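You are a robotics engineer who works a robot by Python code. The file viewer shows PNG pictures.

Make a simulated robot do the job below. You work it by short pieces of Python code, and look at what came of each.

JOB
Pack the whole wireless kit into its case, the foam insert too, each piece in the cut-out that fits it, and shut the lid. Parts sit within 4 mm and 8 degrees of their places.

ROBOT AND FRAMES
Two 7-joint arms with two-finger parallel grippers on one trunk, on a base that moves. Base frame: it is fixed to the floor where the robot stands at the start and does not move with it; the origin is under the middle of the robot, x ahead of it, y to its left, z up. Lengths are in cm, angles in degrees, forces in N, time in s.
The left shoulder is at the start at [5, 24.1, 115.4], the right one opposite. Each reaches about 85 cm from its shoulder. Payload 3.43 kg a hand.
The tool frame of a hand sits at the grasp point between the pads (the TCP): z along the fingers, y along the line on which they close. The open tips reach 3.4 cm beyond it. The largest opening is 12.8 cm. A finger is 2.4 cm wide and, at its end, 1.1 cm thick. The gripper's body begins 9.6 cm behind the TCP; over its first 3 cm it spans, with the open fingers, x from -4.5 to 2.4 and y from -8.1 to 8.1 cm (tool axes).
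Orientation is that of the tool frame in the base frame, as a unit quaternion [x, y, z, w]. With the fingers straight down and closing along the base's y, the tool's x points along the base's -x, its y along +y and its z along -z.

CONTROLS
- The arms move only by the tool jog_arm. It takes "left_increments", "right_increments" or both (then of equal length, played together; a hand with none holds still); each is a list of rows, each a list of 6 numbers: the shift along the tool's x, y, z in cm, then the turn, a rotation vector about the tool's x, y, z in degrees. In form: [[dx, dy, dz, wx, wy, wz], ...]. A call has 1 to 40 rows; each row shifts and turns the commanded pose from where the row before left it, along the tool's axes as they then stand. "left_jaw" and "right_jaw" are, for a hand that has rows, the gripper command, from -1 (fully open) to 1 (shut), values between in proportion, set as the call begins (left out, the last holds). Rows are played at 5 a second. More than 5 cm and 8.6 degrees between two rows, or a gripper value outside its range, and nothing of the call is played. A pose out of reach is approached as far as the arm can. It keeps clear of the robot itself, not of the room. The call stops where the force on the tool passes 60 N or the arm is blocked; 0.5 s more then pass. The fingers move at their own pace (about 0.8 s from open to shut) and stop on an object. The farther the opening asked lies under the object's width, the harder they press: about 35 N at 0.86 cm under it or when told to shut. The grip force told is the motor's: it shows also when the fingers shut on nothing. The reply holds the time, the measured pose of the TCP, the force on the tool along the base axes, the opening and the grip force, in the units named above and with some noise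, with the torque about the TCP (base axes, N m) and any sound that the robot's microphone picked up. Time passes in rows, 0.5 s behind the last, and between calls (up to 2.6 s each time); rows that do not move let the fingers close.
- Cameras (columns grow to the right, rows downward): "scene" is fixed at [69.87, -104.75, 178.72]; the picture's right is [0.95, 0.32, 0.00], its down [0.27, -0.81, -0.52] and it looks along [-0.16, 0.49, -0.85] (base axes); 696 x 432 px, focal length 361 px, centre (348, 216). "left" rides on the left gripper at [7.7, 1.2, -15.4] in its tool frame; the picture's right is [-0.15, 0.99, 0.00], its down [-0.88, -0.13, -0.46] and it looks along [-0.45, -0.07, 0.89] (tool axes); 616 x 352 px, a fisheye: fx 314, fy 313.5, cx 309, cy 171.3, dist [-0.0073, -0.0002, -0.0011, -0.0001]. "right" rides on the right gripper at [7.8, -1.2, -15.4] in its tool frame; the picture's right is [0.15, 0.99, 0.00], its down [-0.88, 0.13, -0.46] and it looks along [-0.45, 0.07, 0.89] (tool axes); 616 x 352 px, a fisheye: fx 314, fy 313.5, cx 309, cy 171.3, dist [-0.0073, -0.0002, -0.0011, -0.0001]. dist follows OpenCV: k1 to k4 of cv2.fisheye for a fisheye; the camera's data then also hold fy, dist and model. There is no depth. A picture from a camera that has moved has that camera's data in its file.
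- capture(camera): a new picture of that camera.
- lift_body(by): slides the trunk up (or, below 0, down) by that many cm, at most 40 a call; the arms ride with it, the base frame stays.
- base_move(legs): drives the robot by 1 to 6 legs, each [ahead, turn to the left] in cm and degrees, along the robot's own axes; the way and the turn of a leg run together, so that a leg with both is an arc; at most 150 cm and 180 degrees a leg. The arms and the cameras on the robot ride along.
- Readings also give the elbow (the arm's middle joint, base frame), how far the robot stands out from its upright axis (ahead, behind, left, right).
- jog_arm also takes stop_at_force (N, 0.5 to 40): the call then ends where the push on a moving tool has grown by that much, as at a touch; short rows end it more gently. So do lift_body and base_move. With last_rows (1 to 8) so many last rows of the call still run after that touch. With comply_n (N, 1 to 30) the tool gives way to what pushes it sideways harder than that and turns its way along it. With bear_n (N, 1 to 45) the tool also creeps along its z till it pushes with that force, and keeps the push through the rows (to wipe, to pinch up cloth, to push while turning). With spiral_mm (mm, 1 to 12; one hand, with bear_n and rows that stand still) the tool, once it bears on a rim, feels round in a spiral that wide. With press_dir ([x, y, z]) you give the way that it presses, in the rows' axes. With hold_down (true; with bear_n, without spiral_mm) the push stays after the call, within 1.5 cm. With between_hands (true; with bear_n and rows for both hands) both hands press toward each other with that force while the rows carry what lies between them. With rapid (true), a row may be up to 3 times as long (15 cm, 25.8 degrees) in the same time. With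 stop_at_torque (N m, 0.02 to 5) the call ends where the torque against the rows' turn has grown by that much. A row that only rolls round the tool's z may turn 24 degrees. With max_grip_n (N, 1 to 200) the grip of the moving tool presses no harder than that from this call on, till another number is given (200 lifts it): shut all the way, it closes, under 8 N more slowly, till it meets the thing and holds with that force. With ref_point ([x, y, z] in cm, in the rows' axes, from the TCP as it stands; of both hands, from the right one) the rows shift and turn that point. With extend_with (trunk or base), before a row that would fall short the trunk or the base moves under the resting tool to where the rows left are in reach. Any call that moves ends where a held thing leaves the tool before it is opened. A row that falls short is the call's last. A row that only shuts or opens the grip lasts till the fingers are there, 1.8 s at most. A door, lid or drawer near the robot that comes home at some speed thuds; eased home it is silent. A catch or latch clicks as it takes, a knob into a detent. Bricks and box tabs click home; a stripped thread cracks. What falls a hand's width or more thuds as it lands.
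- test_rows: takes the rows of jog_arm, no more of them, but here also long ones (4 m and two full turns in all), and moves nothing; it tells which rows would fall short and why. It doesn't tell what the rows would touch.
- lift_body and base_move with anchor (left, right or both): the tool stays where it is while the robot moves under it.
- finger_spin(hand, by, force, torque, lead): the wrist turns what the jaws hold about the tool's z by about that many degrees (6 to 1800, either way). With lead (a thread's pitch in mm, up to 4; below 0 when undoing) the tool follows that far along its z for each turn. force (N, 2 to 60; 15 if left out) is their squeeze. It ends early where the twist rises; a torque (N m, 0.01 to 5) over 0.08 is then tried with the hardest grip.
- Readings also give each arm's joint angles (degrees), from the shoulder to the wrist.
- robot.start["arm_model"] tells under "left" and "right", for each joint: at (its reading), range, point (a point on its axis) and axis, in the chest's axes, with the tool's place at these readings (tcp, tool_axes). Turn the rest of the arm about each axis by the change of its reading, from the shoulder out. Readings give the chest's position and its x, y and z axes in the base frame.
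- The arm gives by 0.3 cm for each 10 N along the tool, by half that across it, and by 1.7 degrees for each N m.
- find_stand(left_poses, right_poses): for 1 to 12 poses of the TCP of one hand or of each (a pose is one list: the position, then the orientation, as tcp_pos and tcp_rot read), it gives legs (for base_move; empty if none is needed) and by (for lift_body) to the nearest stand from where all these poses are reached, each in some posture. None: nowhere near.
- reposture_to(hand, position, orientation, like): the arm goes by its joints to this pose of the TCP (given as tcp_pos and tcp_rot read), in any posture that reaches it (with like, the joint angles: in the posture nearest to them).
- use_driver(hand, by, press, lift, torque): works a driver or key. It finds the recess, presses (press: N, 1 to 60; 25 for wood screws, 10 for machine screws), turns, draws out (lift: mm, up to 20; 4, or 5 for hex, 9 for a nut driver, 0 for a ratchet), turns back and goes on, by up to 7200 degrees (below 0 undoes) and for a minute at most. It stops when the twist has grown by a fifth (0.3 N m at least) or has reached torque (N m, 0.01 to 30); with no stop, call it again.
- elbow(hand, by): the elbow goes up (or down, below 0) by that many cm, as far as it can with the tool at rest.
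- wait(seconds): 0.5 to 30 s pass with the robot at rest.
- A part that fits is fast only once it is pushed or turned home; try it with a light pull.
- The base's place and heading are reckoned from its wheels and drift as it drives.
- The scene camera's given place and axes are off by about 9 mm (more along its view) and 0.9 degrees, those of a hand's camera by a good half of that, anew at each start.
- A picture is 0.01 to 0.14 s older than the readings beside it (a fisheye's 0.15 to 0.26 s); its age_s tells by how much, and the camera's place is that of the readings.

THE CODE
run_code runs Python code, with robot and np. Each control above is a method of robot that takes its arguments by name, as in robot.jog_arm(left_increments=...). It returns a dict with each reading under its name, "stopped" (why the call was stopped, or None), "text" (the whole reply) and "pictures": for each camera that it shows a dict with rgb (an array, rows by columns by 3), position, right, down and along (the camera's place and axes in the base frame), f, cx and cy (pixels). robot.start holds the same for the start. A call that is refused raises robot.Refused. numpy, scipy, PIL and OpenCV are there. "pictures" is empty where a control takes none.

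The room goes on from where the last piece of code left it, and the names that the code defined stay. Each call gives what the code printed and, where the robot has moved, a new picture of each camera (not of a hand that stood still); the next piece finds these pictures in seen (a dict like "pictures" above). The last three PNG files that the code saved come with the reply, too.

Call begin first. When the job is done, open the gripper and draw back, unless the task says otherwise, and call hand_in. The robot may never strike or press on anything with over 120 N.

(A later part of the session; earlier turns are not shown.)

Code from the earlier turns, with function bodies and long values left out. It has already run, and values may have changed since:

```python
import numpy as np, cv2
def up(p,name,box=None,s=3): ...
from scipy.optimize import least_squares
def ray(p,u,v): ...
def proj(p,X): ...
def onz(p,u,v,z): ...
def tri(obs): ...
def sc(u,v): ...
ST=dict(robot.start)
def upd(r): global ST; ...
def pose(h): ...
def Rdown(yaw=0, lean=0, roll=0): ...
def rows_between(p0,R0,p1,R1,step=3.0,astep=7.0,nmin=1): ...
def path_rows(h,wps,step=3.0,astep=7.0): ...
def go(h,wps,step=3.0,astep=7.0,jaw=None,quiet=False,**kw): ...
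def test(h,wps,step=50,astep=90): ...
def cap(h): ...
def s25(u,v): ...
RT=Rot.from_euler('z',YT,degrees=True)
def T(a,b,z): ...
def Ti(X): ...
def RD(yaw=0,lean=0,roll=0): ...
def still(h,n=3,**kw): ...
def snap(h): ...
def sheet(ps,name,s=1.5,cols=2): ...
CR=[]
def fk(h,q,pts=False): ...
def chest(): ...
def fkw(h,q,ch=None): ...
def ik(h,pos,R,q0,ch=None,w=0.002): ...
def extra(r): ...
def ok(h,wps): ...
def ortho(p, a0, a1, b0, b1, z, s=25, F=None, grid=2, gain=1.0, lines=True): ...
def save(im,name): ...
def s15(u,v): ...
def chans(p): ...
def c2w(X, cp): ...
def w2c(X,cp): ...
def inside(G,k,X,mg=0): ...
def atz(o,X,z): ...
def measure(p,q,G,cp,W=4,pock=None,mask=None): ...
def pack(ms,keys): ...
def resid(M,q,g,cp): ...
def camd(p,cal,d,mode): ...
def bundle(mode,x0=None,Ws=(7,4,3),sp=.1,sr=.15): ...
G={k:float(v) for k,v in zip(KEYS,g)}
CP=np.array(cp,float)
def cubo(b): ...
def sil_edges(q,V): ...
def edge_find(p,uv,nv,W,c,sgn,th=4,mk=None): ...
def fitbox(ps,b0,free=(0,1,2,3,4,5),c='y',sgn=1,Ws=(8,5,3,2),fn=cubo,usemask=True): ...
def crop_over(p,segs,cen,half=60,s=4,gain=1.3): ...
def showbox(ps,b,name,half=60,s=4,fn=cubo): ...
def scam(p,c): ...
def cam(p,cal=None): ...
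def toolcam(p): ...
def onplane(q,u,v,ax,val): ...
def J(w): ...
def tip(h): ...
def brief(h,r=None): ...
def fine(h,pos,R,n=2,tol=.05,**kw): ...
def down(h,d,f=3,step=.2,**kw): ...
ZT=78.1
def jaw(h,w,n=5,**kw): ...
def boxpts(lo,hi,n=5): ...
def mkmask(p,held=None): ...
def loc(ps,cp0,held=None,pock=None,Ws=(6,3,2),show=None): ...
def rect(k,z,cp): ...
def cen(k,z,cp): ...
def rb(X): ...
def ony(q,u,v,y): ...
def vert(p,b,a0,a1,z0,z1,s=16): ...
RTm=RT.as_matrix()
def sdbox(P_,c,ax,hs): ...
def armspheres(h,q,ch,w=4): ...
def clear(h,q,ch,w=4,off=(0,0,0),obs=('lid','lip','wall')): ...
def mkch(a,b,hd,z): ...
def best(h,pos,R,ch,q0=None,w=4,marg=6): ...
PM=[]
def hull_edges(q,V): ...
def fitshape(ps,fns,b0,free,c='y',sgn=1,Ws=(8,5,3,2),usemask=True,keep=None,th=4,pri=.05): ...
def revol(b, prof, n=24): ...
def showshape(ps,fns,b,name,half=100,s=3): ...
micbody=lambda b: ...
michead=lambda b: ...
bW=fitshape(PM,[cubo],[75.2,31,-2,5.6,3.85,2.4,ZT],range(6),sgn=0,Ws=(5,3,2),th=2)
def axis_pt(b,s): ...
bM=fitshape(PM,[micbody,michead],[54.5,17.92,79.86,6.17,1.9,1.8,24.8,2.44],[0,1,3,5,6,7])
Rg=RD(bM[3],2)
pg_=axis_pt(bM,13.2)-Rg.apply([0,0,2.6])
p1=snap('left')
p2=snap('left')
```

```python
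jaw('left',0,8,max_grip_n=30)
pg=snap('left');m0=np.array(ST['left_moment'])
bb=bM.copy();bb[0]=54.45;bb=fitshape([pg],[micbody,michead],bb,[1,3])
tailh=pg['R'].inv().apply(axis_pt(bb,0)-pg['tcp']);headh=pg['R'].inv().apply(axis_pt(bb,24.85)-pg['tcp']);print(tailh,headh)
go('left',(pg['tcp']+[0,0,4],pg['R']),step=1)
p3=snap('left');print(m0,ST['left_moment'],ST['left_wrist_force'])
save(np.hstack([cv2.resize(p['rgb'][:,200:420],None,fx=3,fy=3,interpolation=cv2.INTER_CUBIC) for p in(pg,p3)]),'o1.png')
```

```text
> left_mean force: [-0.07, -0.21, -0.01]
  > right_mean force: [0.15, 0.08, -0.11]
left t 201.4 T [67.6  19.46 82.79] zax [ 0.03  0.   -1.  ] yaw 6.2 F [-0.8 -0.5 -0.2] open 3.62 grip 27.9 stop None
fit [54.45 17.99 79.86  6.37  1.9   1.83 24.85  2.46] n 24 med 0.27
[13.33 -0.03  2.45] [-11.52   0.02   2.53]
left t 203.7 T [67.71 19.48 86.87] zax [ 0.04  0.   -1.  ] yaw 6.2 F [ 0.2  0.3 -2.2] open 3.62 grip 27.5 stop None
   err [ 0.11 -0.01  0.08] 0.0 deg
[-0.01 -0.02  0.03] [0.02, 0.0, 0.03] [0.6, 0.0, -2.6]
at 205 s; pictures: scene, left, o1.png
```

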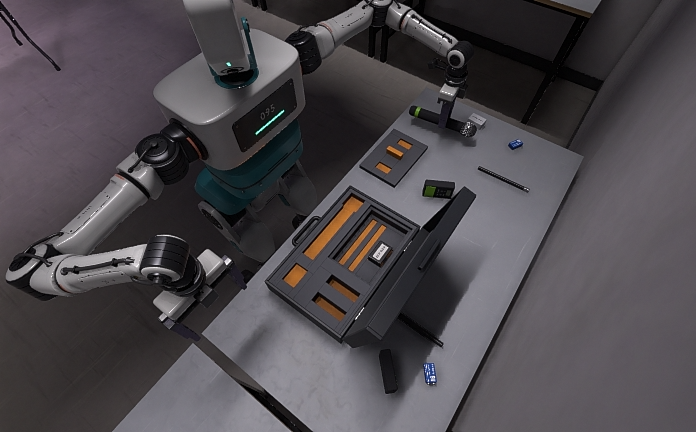

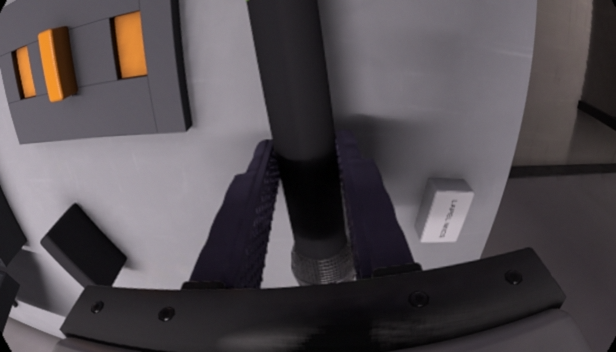

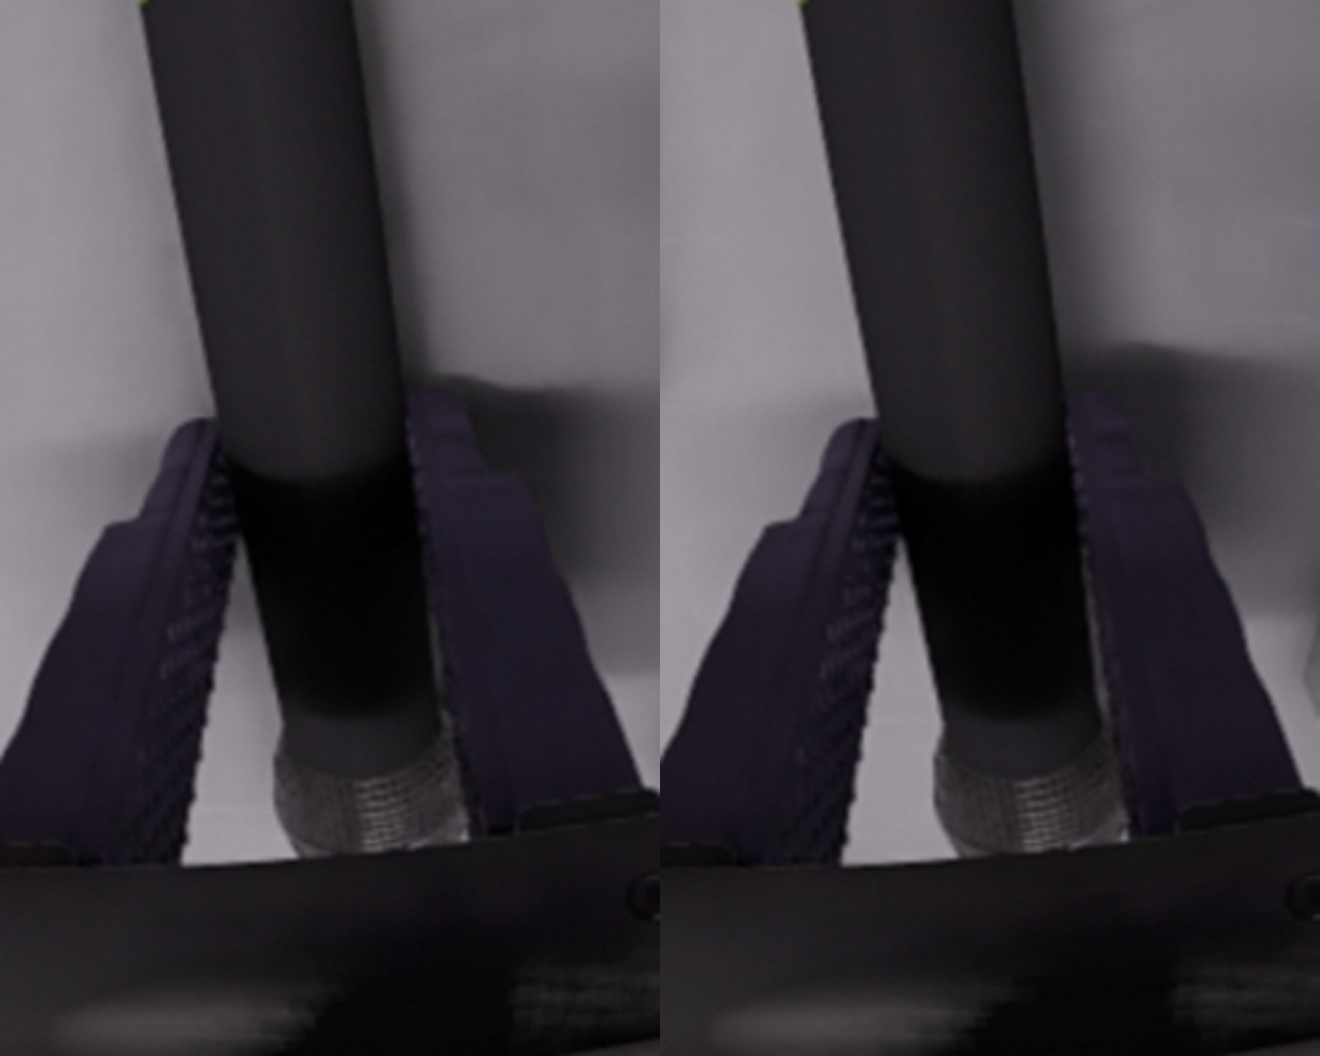

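```python
inh=(tailh+headh)/2;heldM=[((-12,-2.5,0),(14,2.5,5))]
def miccen(cp,z): return c2w([(G['mb_a0']+G['mb_a1'])/2,(G['mb_b0']+G['mh_b1'])/2,z],cp)
go('left',[(T(67.6,19.4,95),None),(T(64,-10,95),RD(60)),(T(62,-36.6,93),RD(90))],step=2.5,astep=6)
Rp=RD(90+CP[2]);tgt=miccen(CP,G['zt']+3.0)-Rp.apply(inh)
go('left',(tgt+[0,0,1],Rp),step=1.5);fine('left',tgt,Rp)
go('right',(T(68,-61,94),RD(0)))
pl=snap('left');pr=snap('right')
cpl=loc(pl,CP,heldM,pock=['s1','s2','ru','rl']);cpr=loc(pr,CP,pock=['ad','p1','p2','s1','s2'])
def micb(p):
    t=Ti(p['tcp']+p['R'].apply(tailh));d=Ti(p['R'].apply(headh-tailh));return np.array([*t,np.degrees(np.arctan2(d[1],d[0])),np.degrees(np.arcsin(d[2]/24.85)),*bM[5:]])
b=micb(pl);print(b,'tail in case',w2c(T(*b[:3]),cpl),G['mb_b0'])
b2=fitshape([pr],[micbody],b,[0,1],Ws=(4,2),keep=lambda X,uv,p:Ti(X)[1]<-43,sgn=0);print('tail seen by right',w2c(T(*b2[:3]),cpr))
V=micbody(b);save(crop_over(pr,rect('mb',G['zt'],cpr)+[(V[i],V[j]) for i,j in hull_edges(cam(pr),V)],T(*b[:3]),80,5),'o1.png')
```

```text
left t 210.6 T [ 61.83 -36.65  92.62] zax [-0.  0. -1.] yaw 90.3 F [-0.2  0.6 -3.3] open 3.62 grip 27.0 stop None
   err [-0.17 -0.   -0.38] 0.4 deg
left t 211.4 T [ 61.68 -36.65  90.58] zax [ 0. -0. -1.] yaw 90.0 F [ 0.3 -1.  -2.4] open 3.62 grip 28.0 stop None
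   err [ 0.12 -0.07  0.18] 0.3 deg
left t 212.5 T [ 61.67 -36.53  89.49] zax [-0.    0.01 -1.  ] yaw 90.1 F [ 0.1 -0.4 -1.7] open 3.62 grip 27.6 stop None
   err [0.11 0.09 0.09] 0.37 deg
right t 214.4 T [ 67.89 -60.97  94.  ] zax [-0.01  0.   -1.  ] yaw -0.1 F [-0.5  0.2 -0.5] open 12.8 grip 0.0 stop None
   err [-0.09  0.06  0.  ] 0.4 deg
case [ 0.03 -0.1   0.18 -0.04] n 115 med 0.05
case [0.03 0.03 0.2  0.01] n 135 med 0.05
[ 61.62 -50.02  87.04  90.21   0.03   1.83  24.85   2.46] tail in case [ 61.57 -49.89  87.08] -50.19762772853955
fit [ 61.63 -49.9   87.04  90.21   0.03   1.83  24.85   2.46] n 24 med 0.18
tail seen by right [ 61.58 -49.9   87.03]
at 216 s; pictures: scene, right, left, o1.png
```

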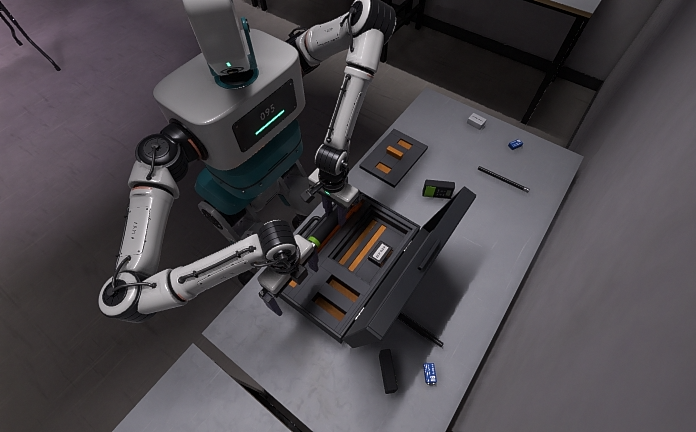

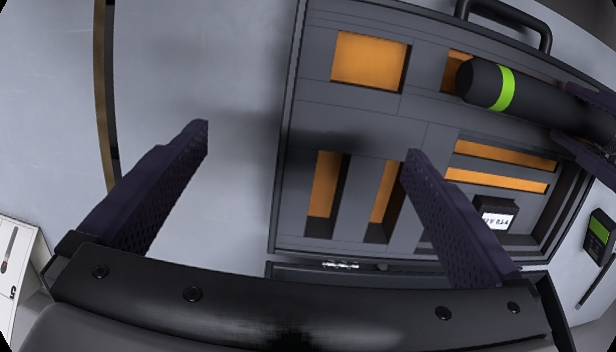

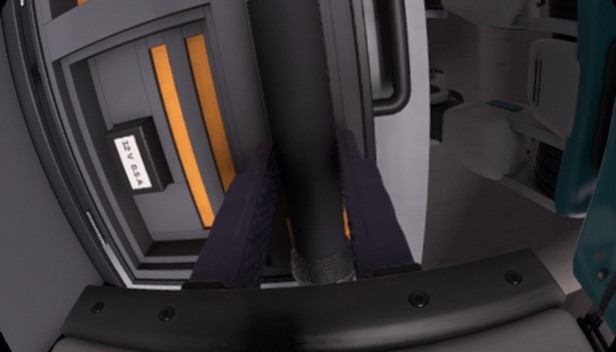

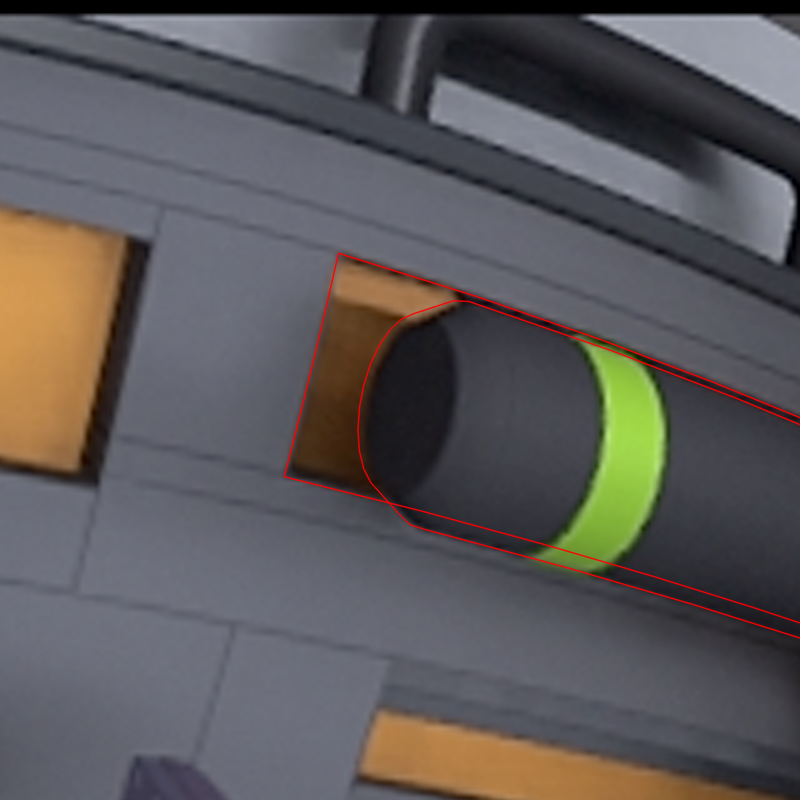

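```python
p,R=pose('left')
r=go('left',(p+T(0,-.05,-2.5),R),step=.15,stop_at_force=4)
print('tip',Ti(tip('left')),ST['left_moment'])
pl=snap('left');pr=snap('right');cpl=loc(pl,cpl,heldM,pock=['s1','s2','ru','rl']);b=micb(pl);print('tail in case',w2c(T(*b[:3]),cpl))
```

```text
> stopped in row 16 (left hand): the force on the tool changed by as much as was asked; the commanded pose now lies on the row's line, as far along as the tool got
left t 220.1 T [ 61.59 -36.62  87.46] zax [-0.  0. -1.] yaw 90.1 F [ 0.1  0.  -2.1] open 3.62 grip 27.1 stop stopped in row 16 (left hand): the force on the tool changed by as much as was asked; the commanded pose now lies on the row's line, as far along as the tool got
   err [0.05 0.12 0.42] 0.0 deg
tip [ 61.58 -36.61  84.06] [-0.01, 0.0, -0.01]
case [ 0.03 -0.05  0.16  0.03] n 120 med 0.08
tail in case [ 61.59 -49.87  84.93]
at 222 s; pictures: scene, left
```

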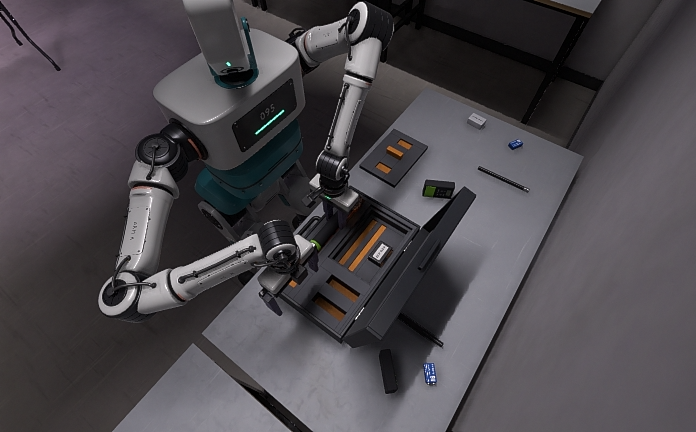

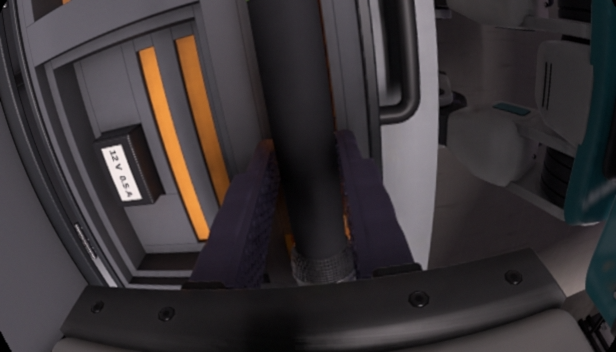

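```python
jaw('left',0,5,max_grip_n=2)
jaw('left',4.4,5)
p,R=pose('left');go('left',(p+[0,0,8],R),step=2)
go('left',(T(66,-32,98),RD(20)),jaw=-1)
pl=snap('left');cpl=loc(pl,cpl,pock=['s1','s2','ru','rl','ad'])
t=Ti(c2w([61.58,G['mb_b0']+.28,G['mb_z']+1.81],cpl));b=np.array([*t,90+cpl[2],0,*bM[5:]])
showshape([pl],[micbody,michead],b,'o1.png',170,4)
```

```text
> left_mean force: [0.04, -0.26, -2.08]
  > right_mean force: [-0.11, -0.08, -0.13]
left t 223.2 T [ 61.61 -36.62  87.44] zax [-0.  0. -1.] yaw 90.1 F [ 0.3  0.3 -1.4] open 3.68 grip 3.6 stop None
  > left_mean force: [-0.09, 0.08, -0.15]
  > right_mean force: [0.14, -0.02, 0.22]
left t 225.3 T [ 61.61 -36.64  87.46] zax [-0.  0. -1.] yaw 90.1 F [0.4 0.  0. ] open 4.25 grip 0.1 stop None
left t 226.9 T [ 61.52 -36.57  95.28] zax [-0.    0.01 -1.  ] yaw 90.2 F [-0.1  0.1 -0.6] open 4.54 grip 0.1 stop None
   err [-0.07  0.09 -0.18] 0.3 deg
left t 229.5 T [ 66.12 -32.02  98.08] zax [ 0. -0. -1.] yaw 19.8 F [-0.5  0.3  0.3] open 12.79 grip 0.1 stop None
   err [ 0.11 -0.05  0.08] 0.3 deg
case [-0.01 -0.09  0.22 -0.16] n 165 med 0.04
at 231 s; pictures: scene, left, o1.png
```

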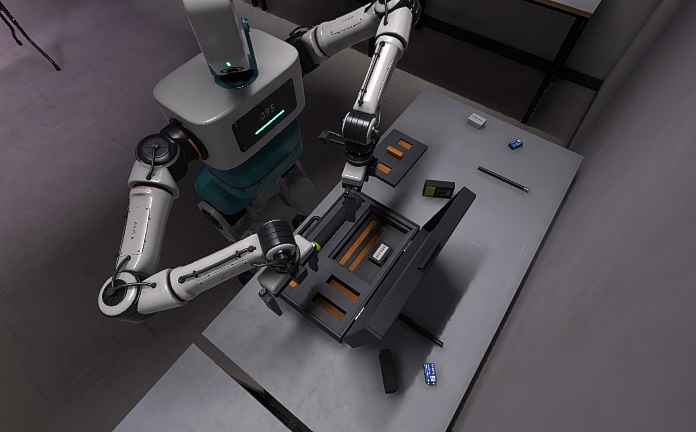

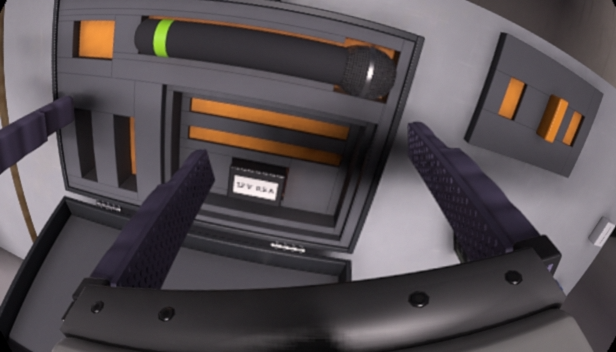

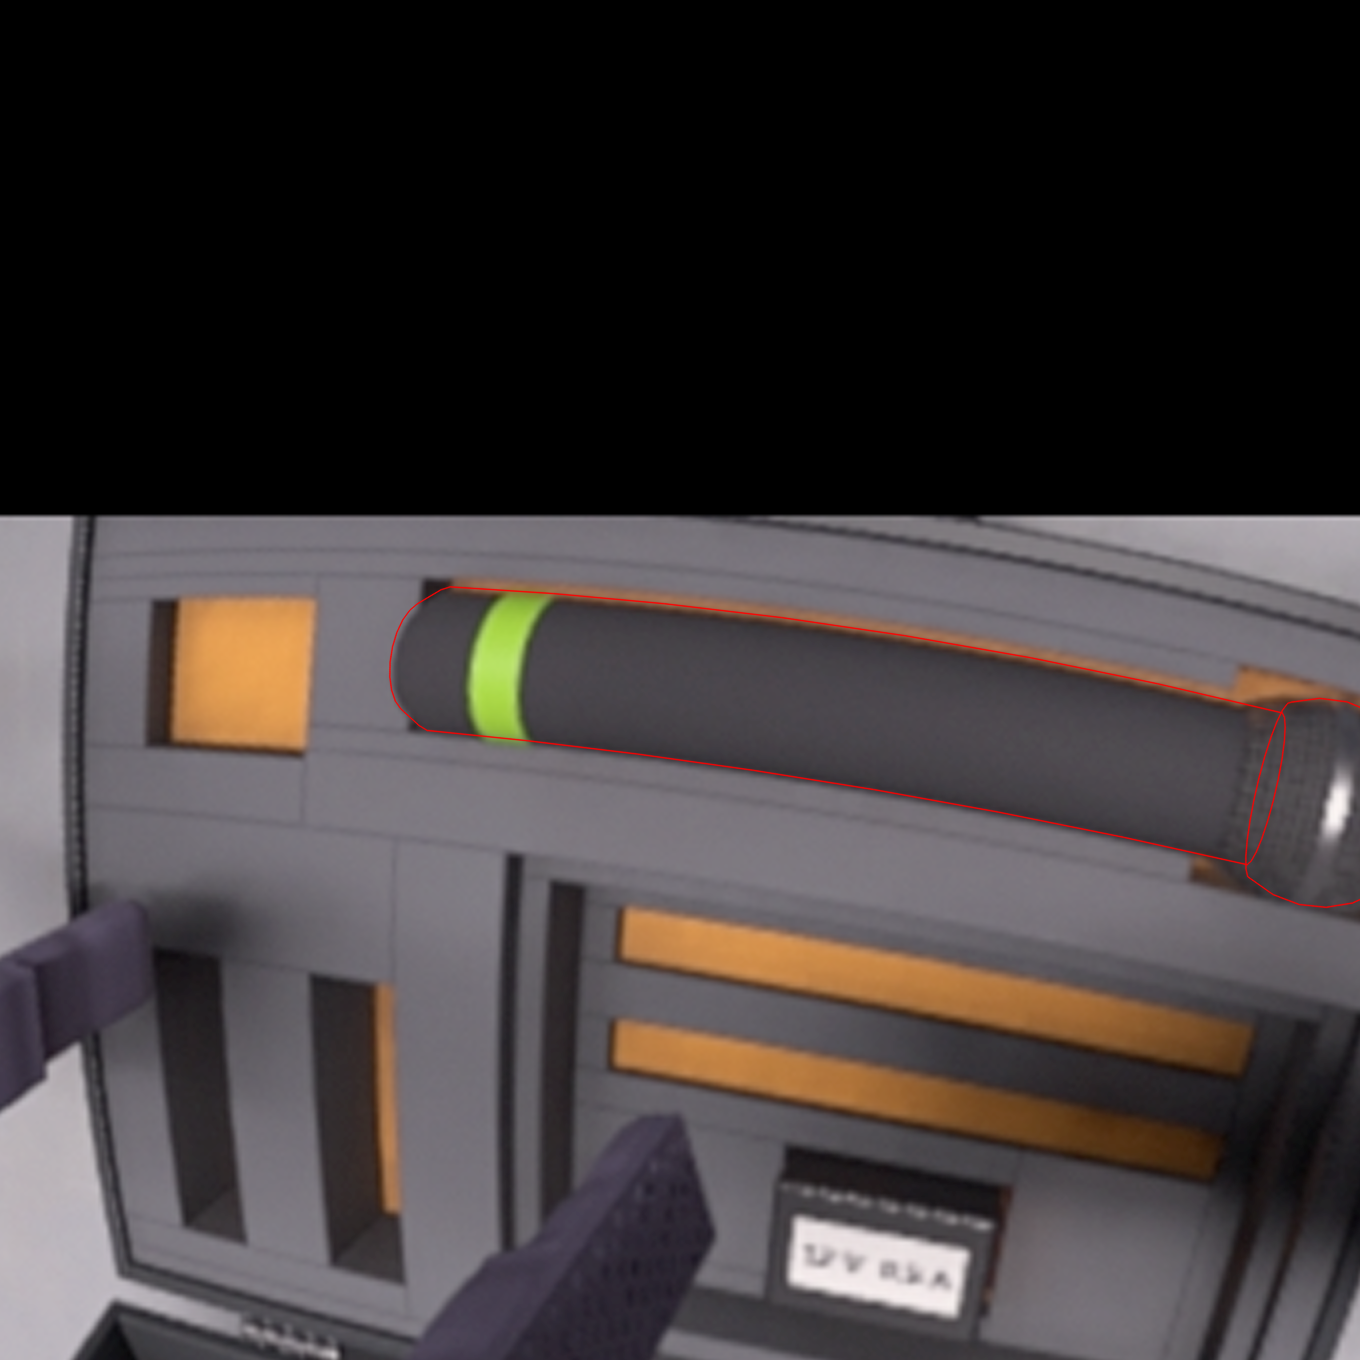

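```python
go('right',[(T(66,-66,100),None),(T(60,-78,100),RD(0))])
go('left',[(T(62,0,102),RD(0))])
r=upd(robot.base_move(legs=[[10,0]]));extra(r);print(r['stopped'],Ti(ST['chest position']),ST['robot x, y, heading'],ST['stands out'])
pr=snap('right');pl=snap('left')
```

```text
right t 232.6 T [ 60.26 -77.99 100.14] zax [-0.    0.01 -1.  ] yaw 0.0 F [-0.6 -0.2  0. ] open 12.8 grip 0.0 stop None
   err [ 0.25 -0.07  0.14] 0.4 deg
left t 235.3 T [ 61.8   -0.01 102.36] zax [ 0.  0. -1.] yaw 0.1 F [-0.2 -0.9 -0.6] open 12.79 grip 0.0 stop None
   err [-0.19  0.05  0.36] 0.3 deg
None [ 37.18 -35.98 115.49] [24.99, -45.27, -18.2] [39.0, 28.0, 60.9, 61.1]
at 239 s; pictures: scene, right, left
```

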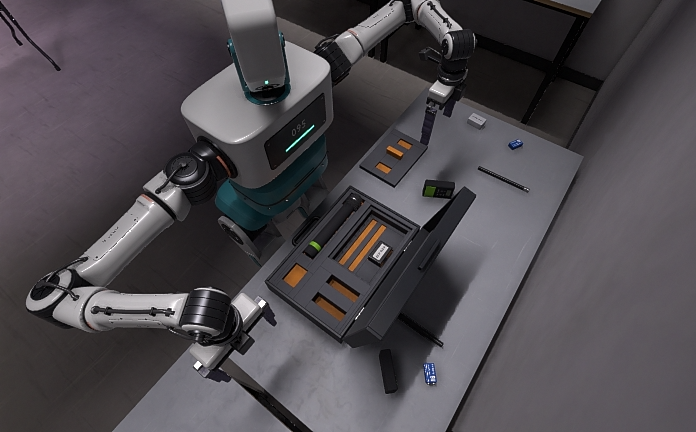

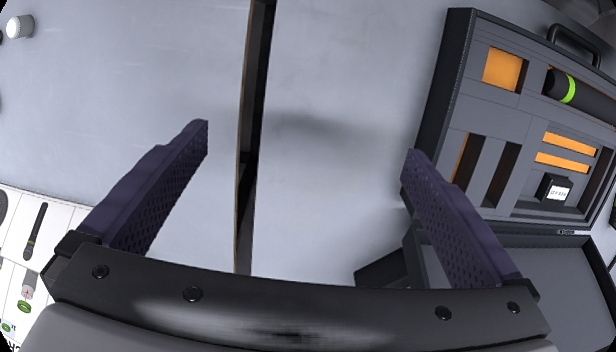

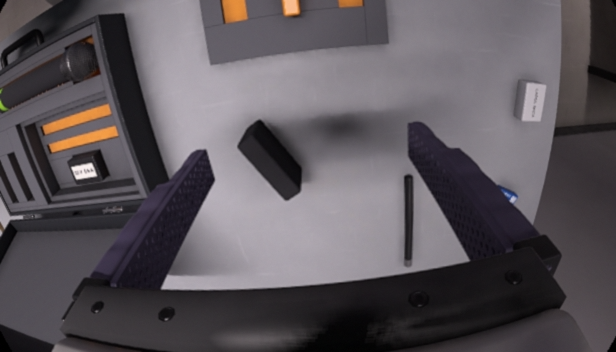

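```python
cp=loc([pr,pl],CP,pock=['s1','s2','ru','rl','ad','p1','p2'])
PP=[pl]
for pos,R in [(T(80,-6,96),RD(32,0)),(T(78,-6,96),RD(-30,0)),(T(88,10,92),RD(4,0)),(T(90,10,92),RD(70,8))]:
    if ok('left',(pos,R)):
        go('left',(pos,R));PP.append(snap('left'))
bP=fitshape(PP[:3],[cubo],[80,-6,31,9.2,2.45,6.3,ZT],range(6),Ws=(12,8,5,3,2))
showbox(PP[:3],bP,'o1.png',80,3)
sheet(PP[3:],'o2.png',1.5)
```

```text
case [-0.07  0.06 -0.03  0.07] n 381 med 0.49
left t 240.2 T [79.94 -6.01 95.96] zax [ 0.  0. -1.] yaw 32.2 F [ 0.4  0.8 -0.3] open 12.79 grip 0.1 stop None
   err [-0.06  0.01 -0.04] 0.2 deg
left t 243.3 T [77.9  -5.9  95.87] zax [ 0. -0. -1.] yaw -29.9 F [0.2 0.2 0.6] open 12.79 grip 0.0 stop None
   err [-0.07  0.13 -0.13] 0.2 deg
left t 246.1 T [88.09  9.9  91.83] zax [-0. -0. -1.] yaw 3.7 F [-0.   0.1  0.3] open 12.79 grip 0.0 stop None
   err [ 0.06 -0.13 -0.17] 0.3 deg
left t 249.5 T [90.05 10.02 92.2 ] zax [ 0.05  0.13 -0.99] yaw 70.2 F [-0.3 -0.1  0. ] open 12.79 grip 0.0 stop None
   err [0.06 0.01 0.2 ] 0.2 deg
fit [79.93 -5.93 28.83  9.33  2.55  5.96 78.1 ] n 147 med 0.43
at 250 s; pictures: scene, left, o1.png, o2.png
```

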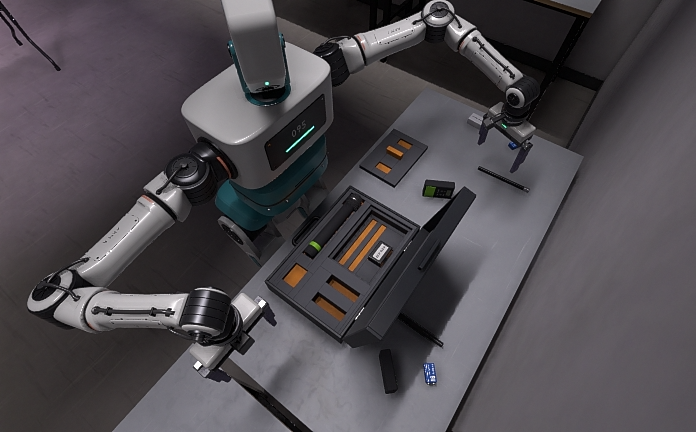

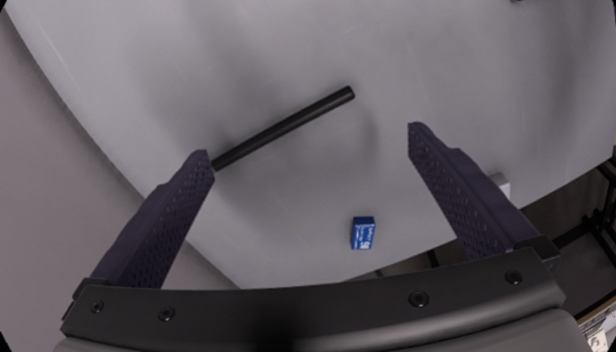

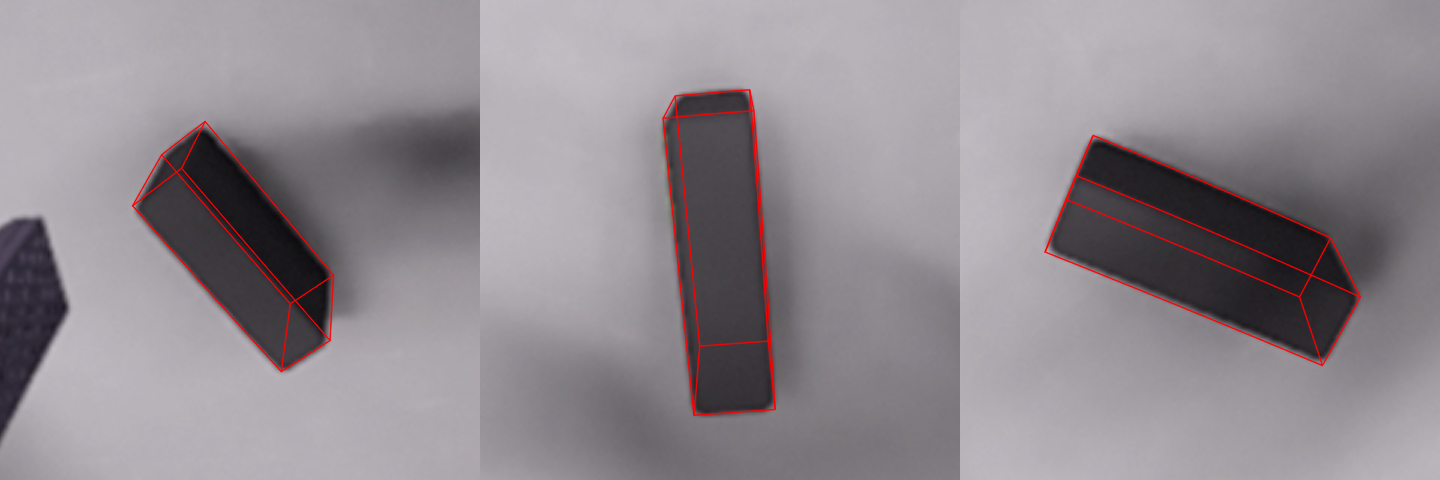

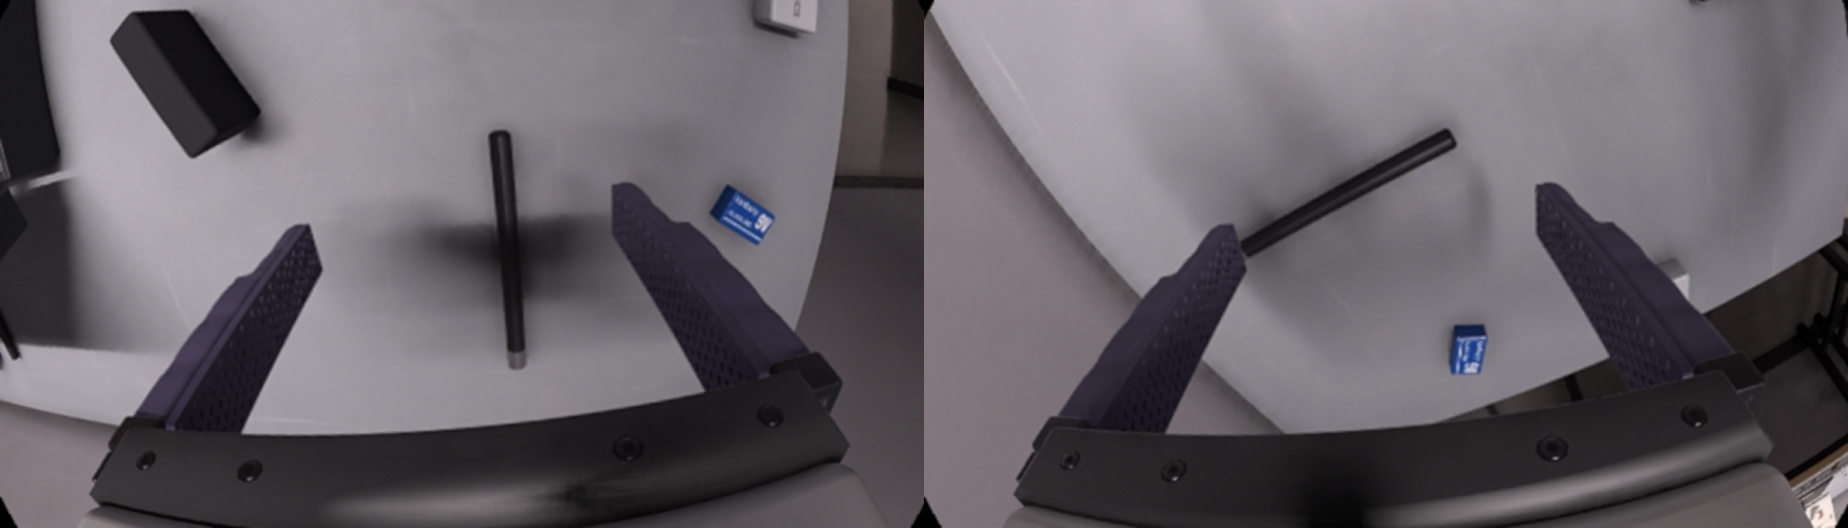

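```python
rod=lambda b:revol(b,[(0,b[5]-.08),(.1,b[5]),(b[6]-1.5,b[5]),(b[6],b[5]-.05)],16)
q=cam(PP[3]);a=Ti(onz(q,*s15(499,131),78.75));e=Ti(onz(q,*s15(517,368),78.75));print(a,e)
bA=fitshape([PP[0],PP[3],PP[4]],[rod],[*a,np.degrees(np.arctan2(*(e-a)[1::-1])),0,.65,18],[0,1,2,3,5,6],Ws=(5,3,2))
showshape(PP[3:],[rod],bA,'o1.png',100,4)
Fc=lambda X:c2w(X,CP)
save(np.vstack([ortho(CR[10],64,72,-48,-23,z,50,F=Fc,grid=1,gain=1.4) for z in(G['zt'],G['zs'],G['zl'])]),'o2.png')
```

```text
[86.09 12.24 78.75] [104.39  12.91  78.75]
fit [86.31 12.25 78.39  2.22  0.    0.68 18.02] n 150 med 0.2
at 250 s; pictures: o1.png, o2.png
```

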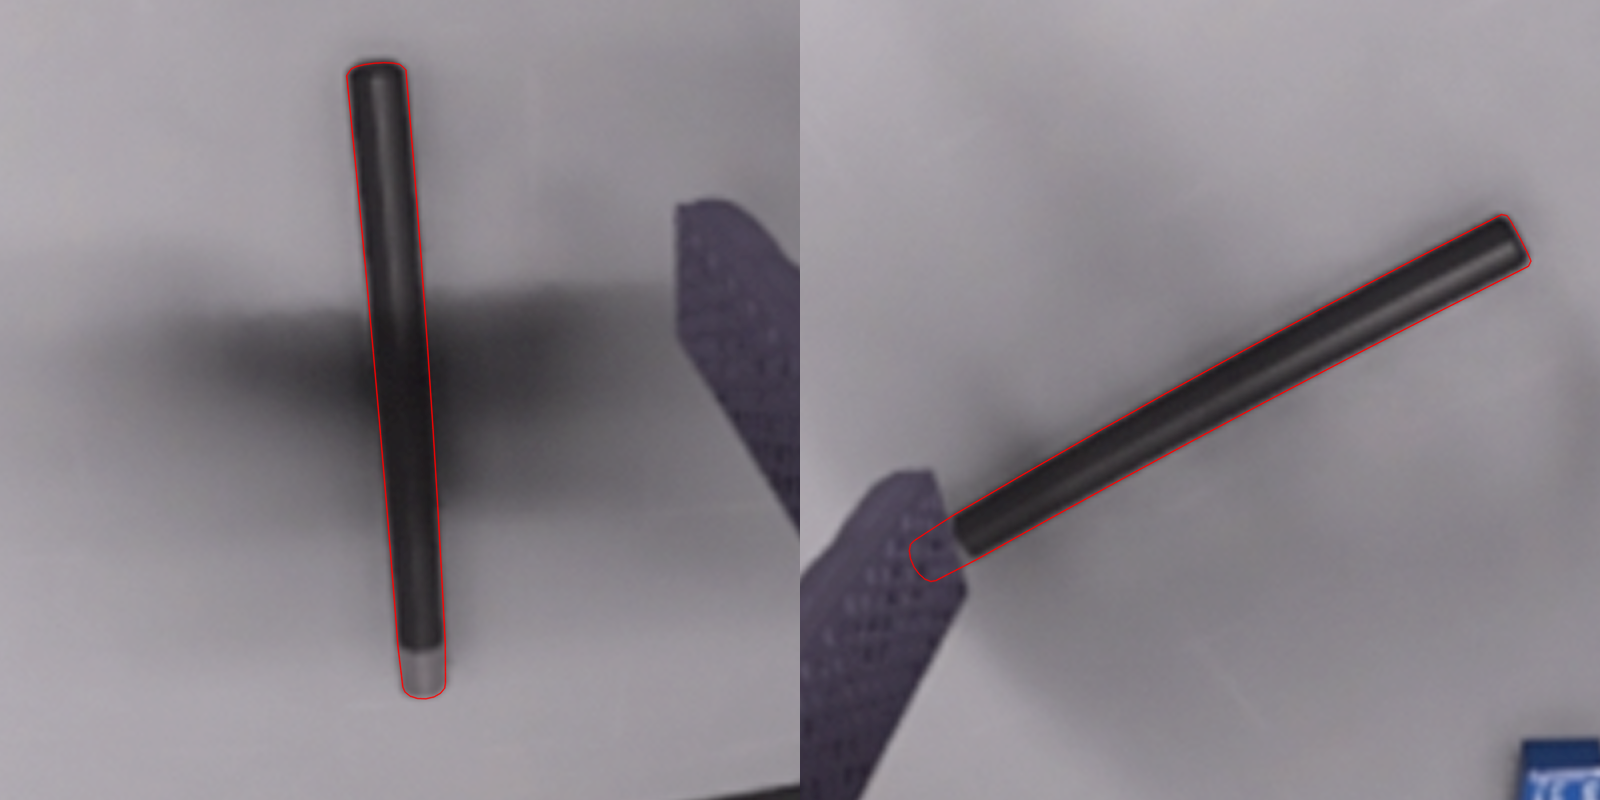

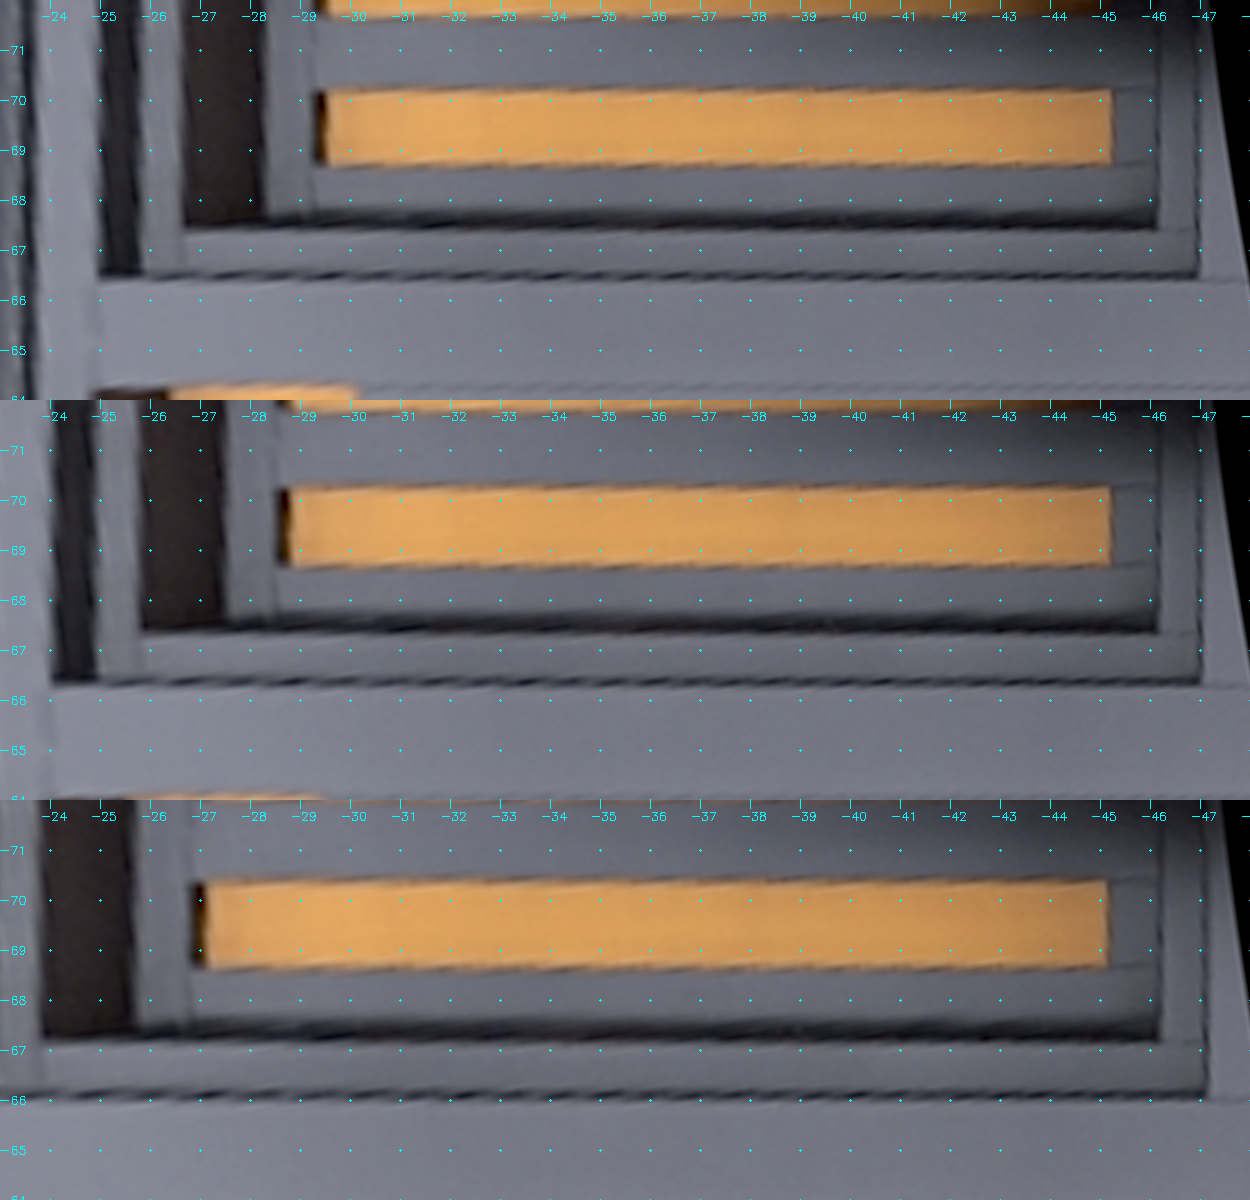

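```python
G['rl_a0']=67.35;G['ru_a0']=66.42
bA=fitshape([PP[3],PP[4]],[rod],[86.1,12.25,78.7,2.2,0,.66,17.95],[0,1,3],Ws=(5,3,2))
Rg=RD(bA[3],10);c=axis_pt(bA,8.95)
def tcp_for(c,R,zlow):
    # TCP so that the tool axis passes through c and the lowest finger corner is at zlow
    z=R.apply([0,0,1]);low=min(R.apply([s*1.2,0,3.4])[2] for s in(-1,1));t=(c[2]-(zlow-low))/z[2];return c-z*t
pg_=tcp_for(c,Rg,ZT+.8)
go('left',[(pg_+[0,0,6],Rg)],jaw=J(4));go('left',(pg_,Rg),step=1.5,stop_at_force=5)
p2=snap('left');b2=fitshape([p2],[rod],bA,[0,1,3],Ws=(5,3,2))
showshape([p2],[rod],b2,'o1.png',150,3)
```

```text
fit [86.24 12.17 78.7   2.22  0.    0.66 17.95] n 107 med 0.54
left t 253.2 T [94.46 12.45 88.44] zax [ 0.17  0.01 -0.99] yaw 2.5 F [-0.1 -0.1 -0.3] open 9.49 grip 0.2 stop None
   err [-0.08 -0.02 -0.02] 0.3 deg
left t 256.2 T [94.68 12.56 82.43] zax [ 0.18  0.   -0.98] yaw 2.1 F [-0.3  0.1  0. ] open 4.99 grip 0.1 stop None
   err [ 0.17  0.02 -0.03] 0.2 deg
fit [86.32 12.27 78.7   2.18  0.    0.66 17.95] n 59 med 0.42
at 257 s; pictures: scene, left, o1.png
```

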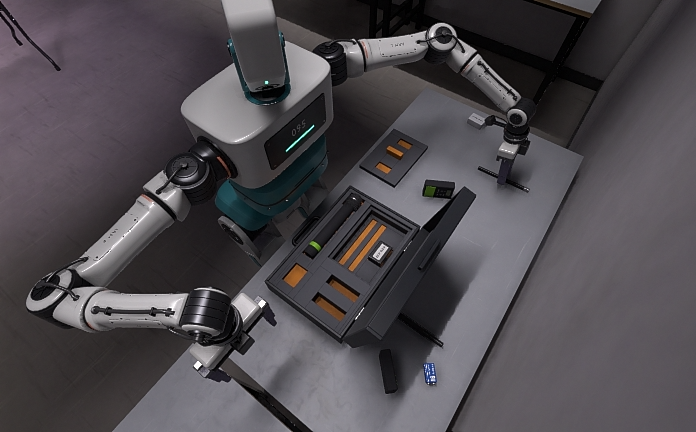

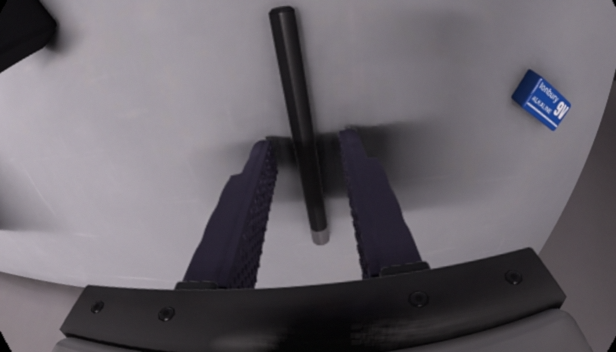

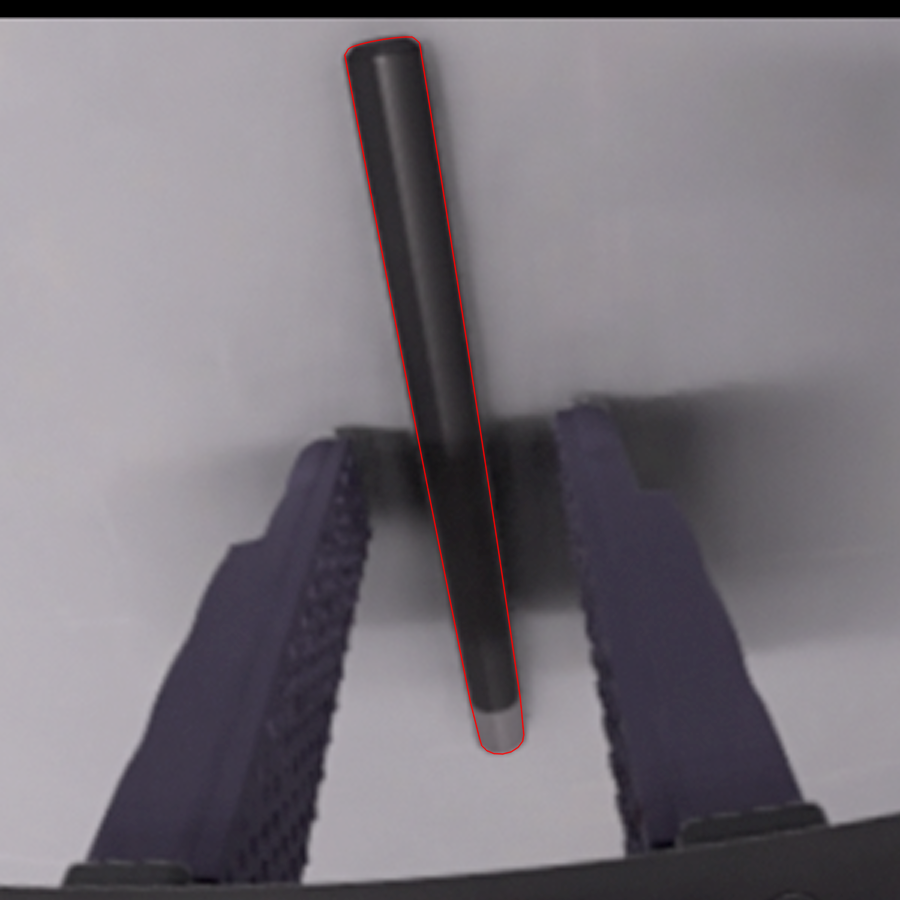

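```python
def lowz(h):
    p,R=pose(h);return min((p+R.apply([s*1.2,y*(ST[h+'_opening']/2+.5),3.4]))[2] for s in(-1,1) for y in(-1,1))
r=down('left',1.3,2.5,.1,max_grip_n=12);zt_=lowz('left');print('low',zt_)
p,R=pose('left');go('left',(p+[0,0,.08],R));print('low',lowz('left'))
jaw('left',0,8,max_grip_n=12)
pg=snap('left');b3=fitshape([pg],[rod],[*b2[:2],zt_+.66,*b2[3:]],[0,1,3],Ws=(5,3,2))
E0,E1=[pg['R'].inv().apply(axis_pt(b3,s)-pg['tcp']) for s in(0,b3[6])];print(E0,E1)
go('left',(pg['tcp']+[0,0,4],pg['R']),step=1)
p3=snap('left')
save(np.hstack([cv2.resize(p['rgb'][:,220:400],None,fx=3,fy=3,interpolation=cv2.INTER_CUBIC) for p in(pg,p3)]),'o1.png')
```

```text
> stopped in row 12 (left hand): the force on the tool changed by as much as was asked; the commanded pose now lies on the row's line, as far along as the tool got
left t 260.3 T [94.7  12.51 81.56] zax [ 0.18  0.   -0.98] yaw 2.1 F [-0.5 -0.2  0.2] open 4.08 grip 0.1 stop stopped in row 12 (left hand): the force on the tool changed by as much as was asked; the commanded pose now lies on the row's line, as far along as the tool got
   err [-0.04 -0.21  0.45] 0.0 deg
low 77.99591611010848
left t 260.8 T [94.61 12.54 81.63] zax [ 0.18  0.   -0.98] yaw 2.1 F [-0.3  0.2 -0.6] open 4.08 grip 0.0 stop None
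   err [-0.08  0.06 -0.01] 0.0 deg
low 78.06591611010847
  > left_mean force: [-0.01, -0.04, 0.03]
  > right_mean force: [-0.11, 0.02, -0.01]
left t 264.6 T [94.61 12.54 81.64] zax [ 0.18  0.   -0.98] yaw 2.1 F [0.  0.  0.7] open 1.3 grip 9.6 stop None
fit [86.29 12.21 78.66  2.21  0.    0.66 17.95] n 35 med 0.45
[ 8.72 -0.01  1.48] [-8.95  0.01  4.62]
left t 266.8 T [94.41 12.53 85.87] zax [ 0.18  0.   -0.98] yaw 2.1 F [ 0.5 -0.7 -0.6] open 1.3 grip 9.8 stop None
   err [-0.19  0.05  0.23] 0.2 deg
at 268 s; pictures: scene, left, o1.png
```

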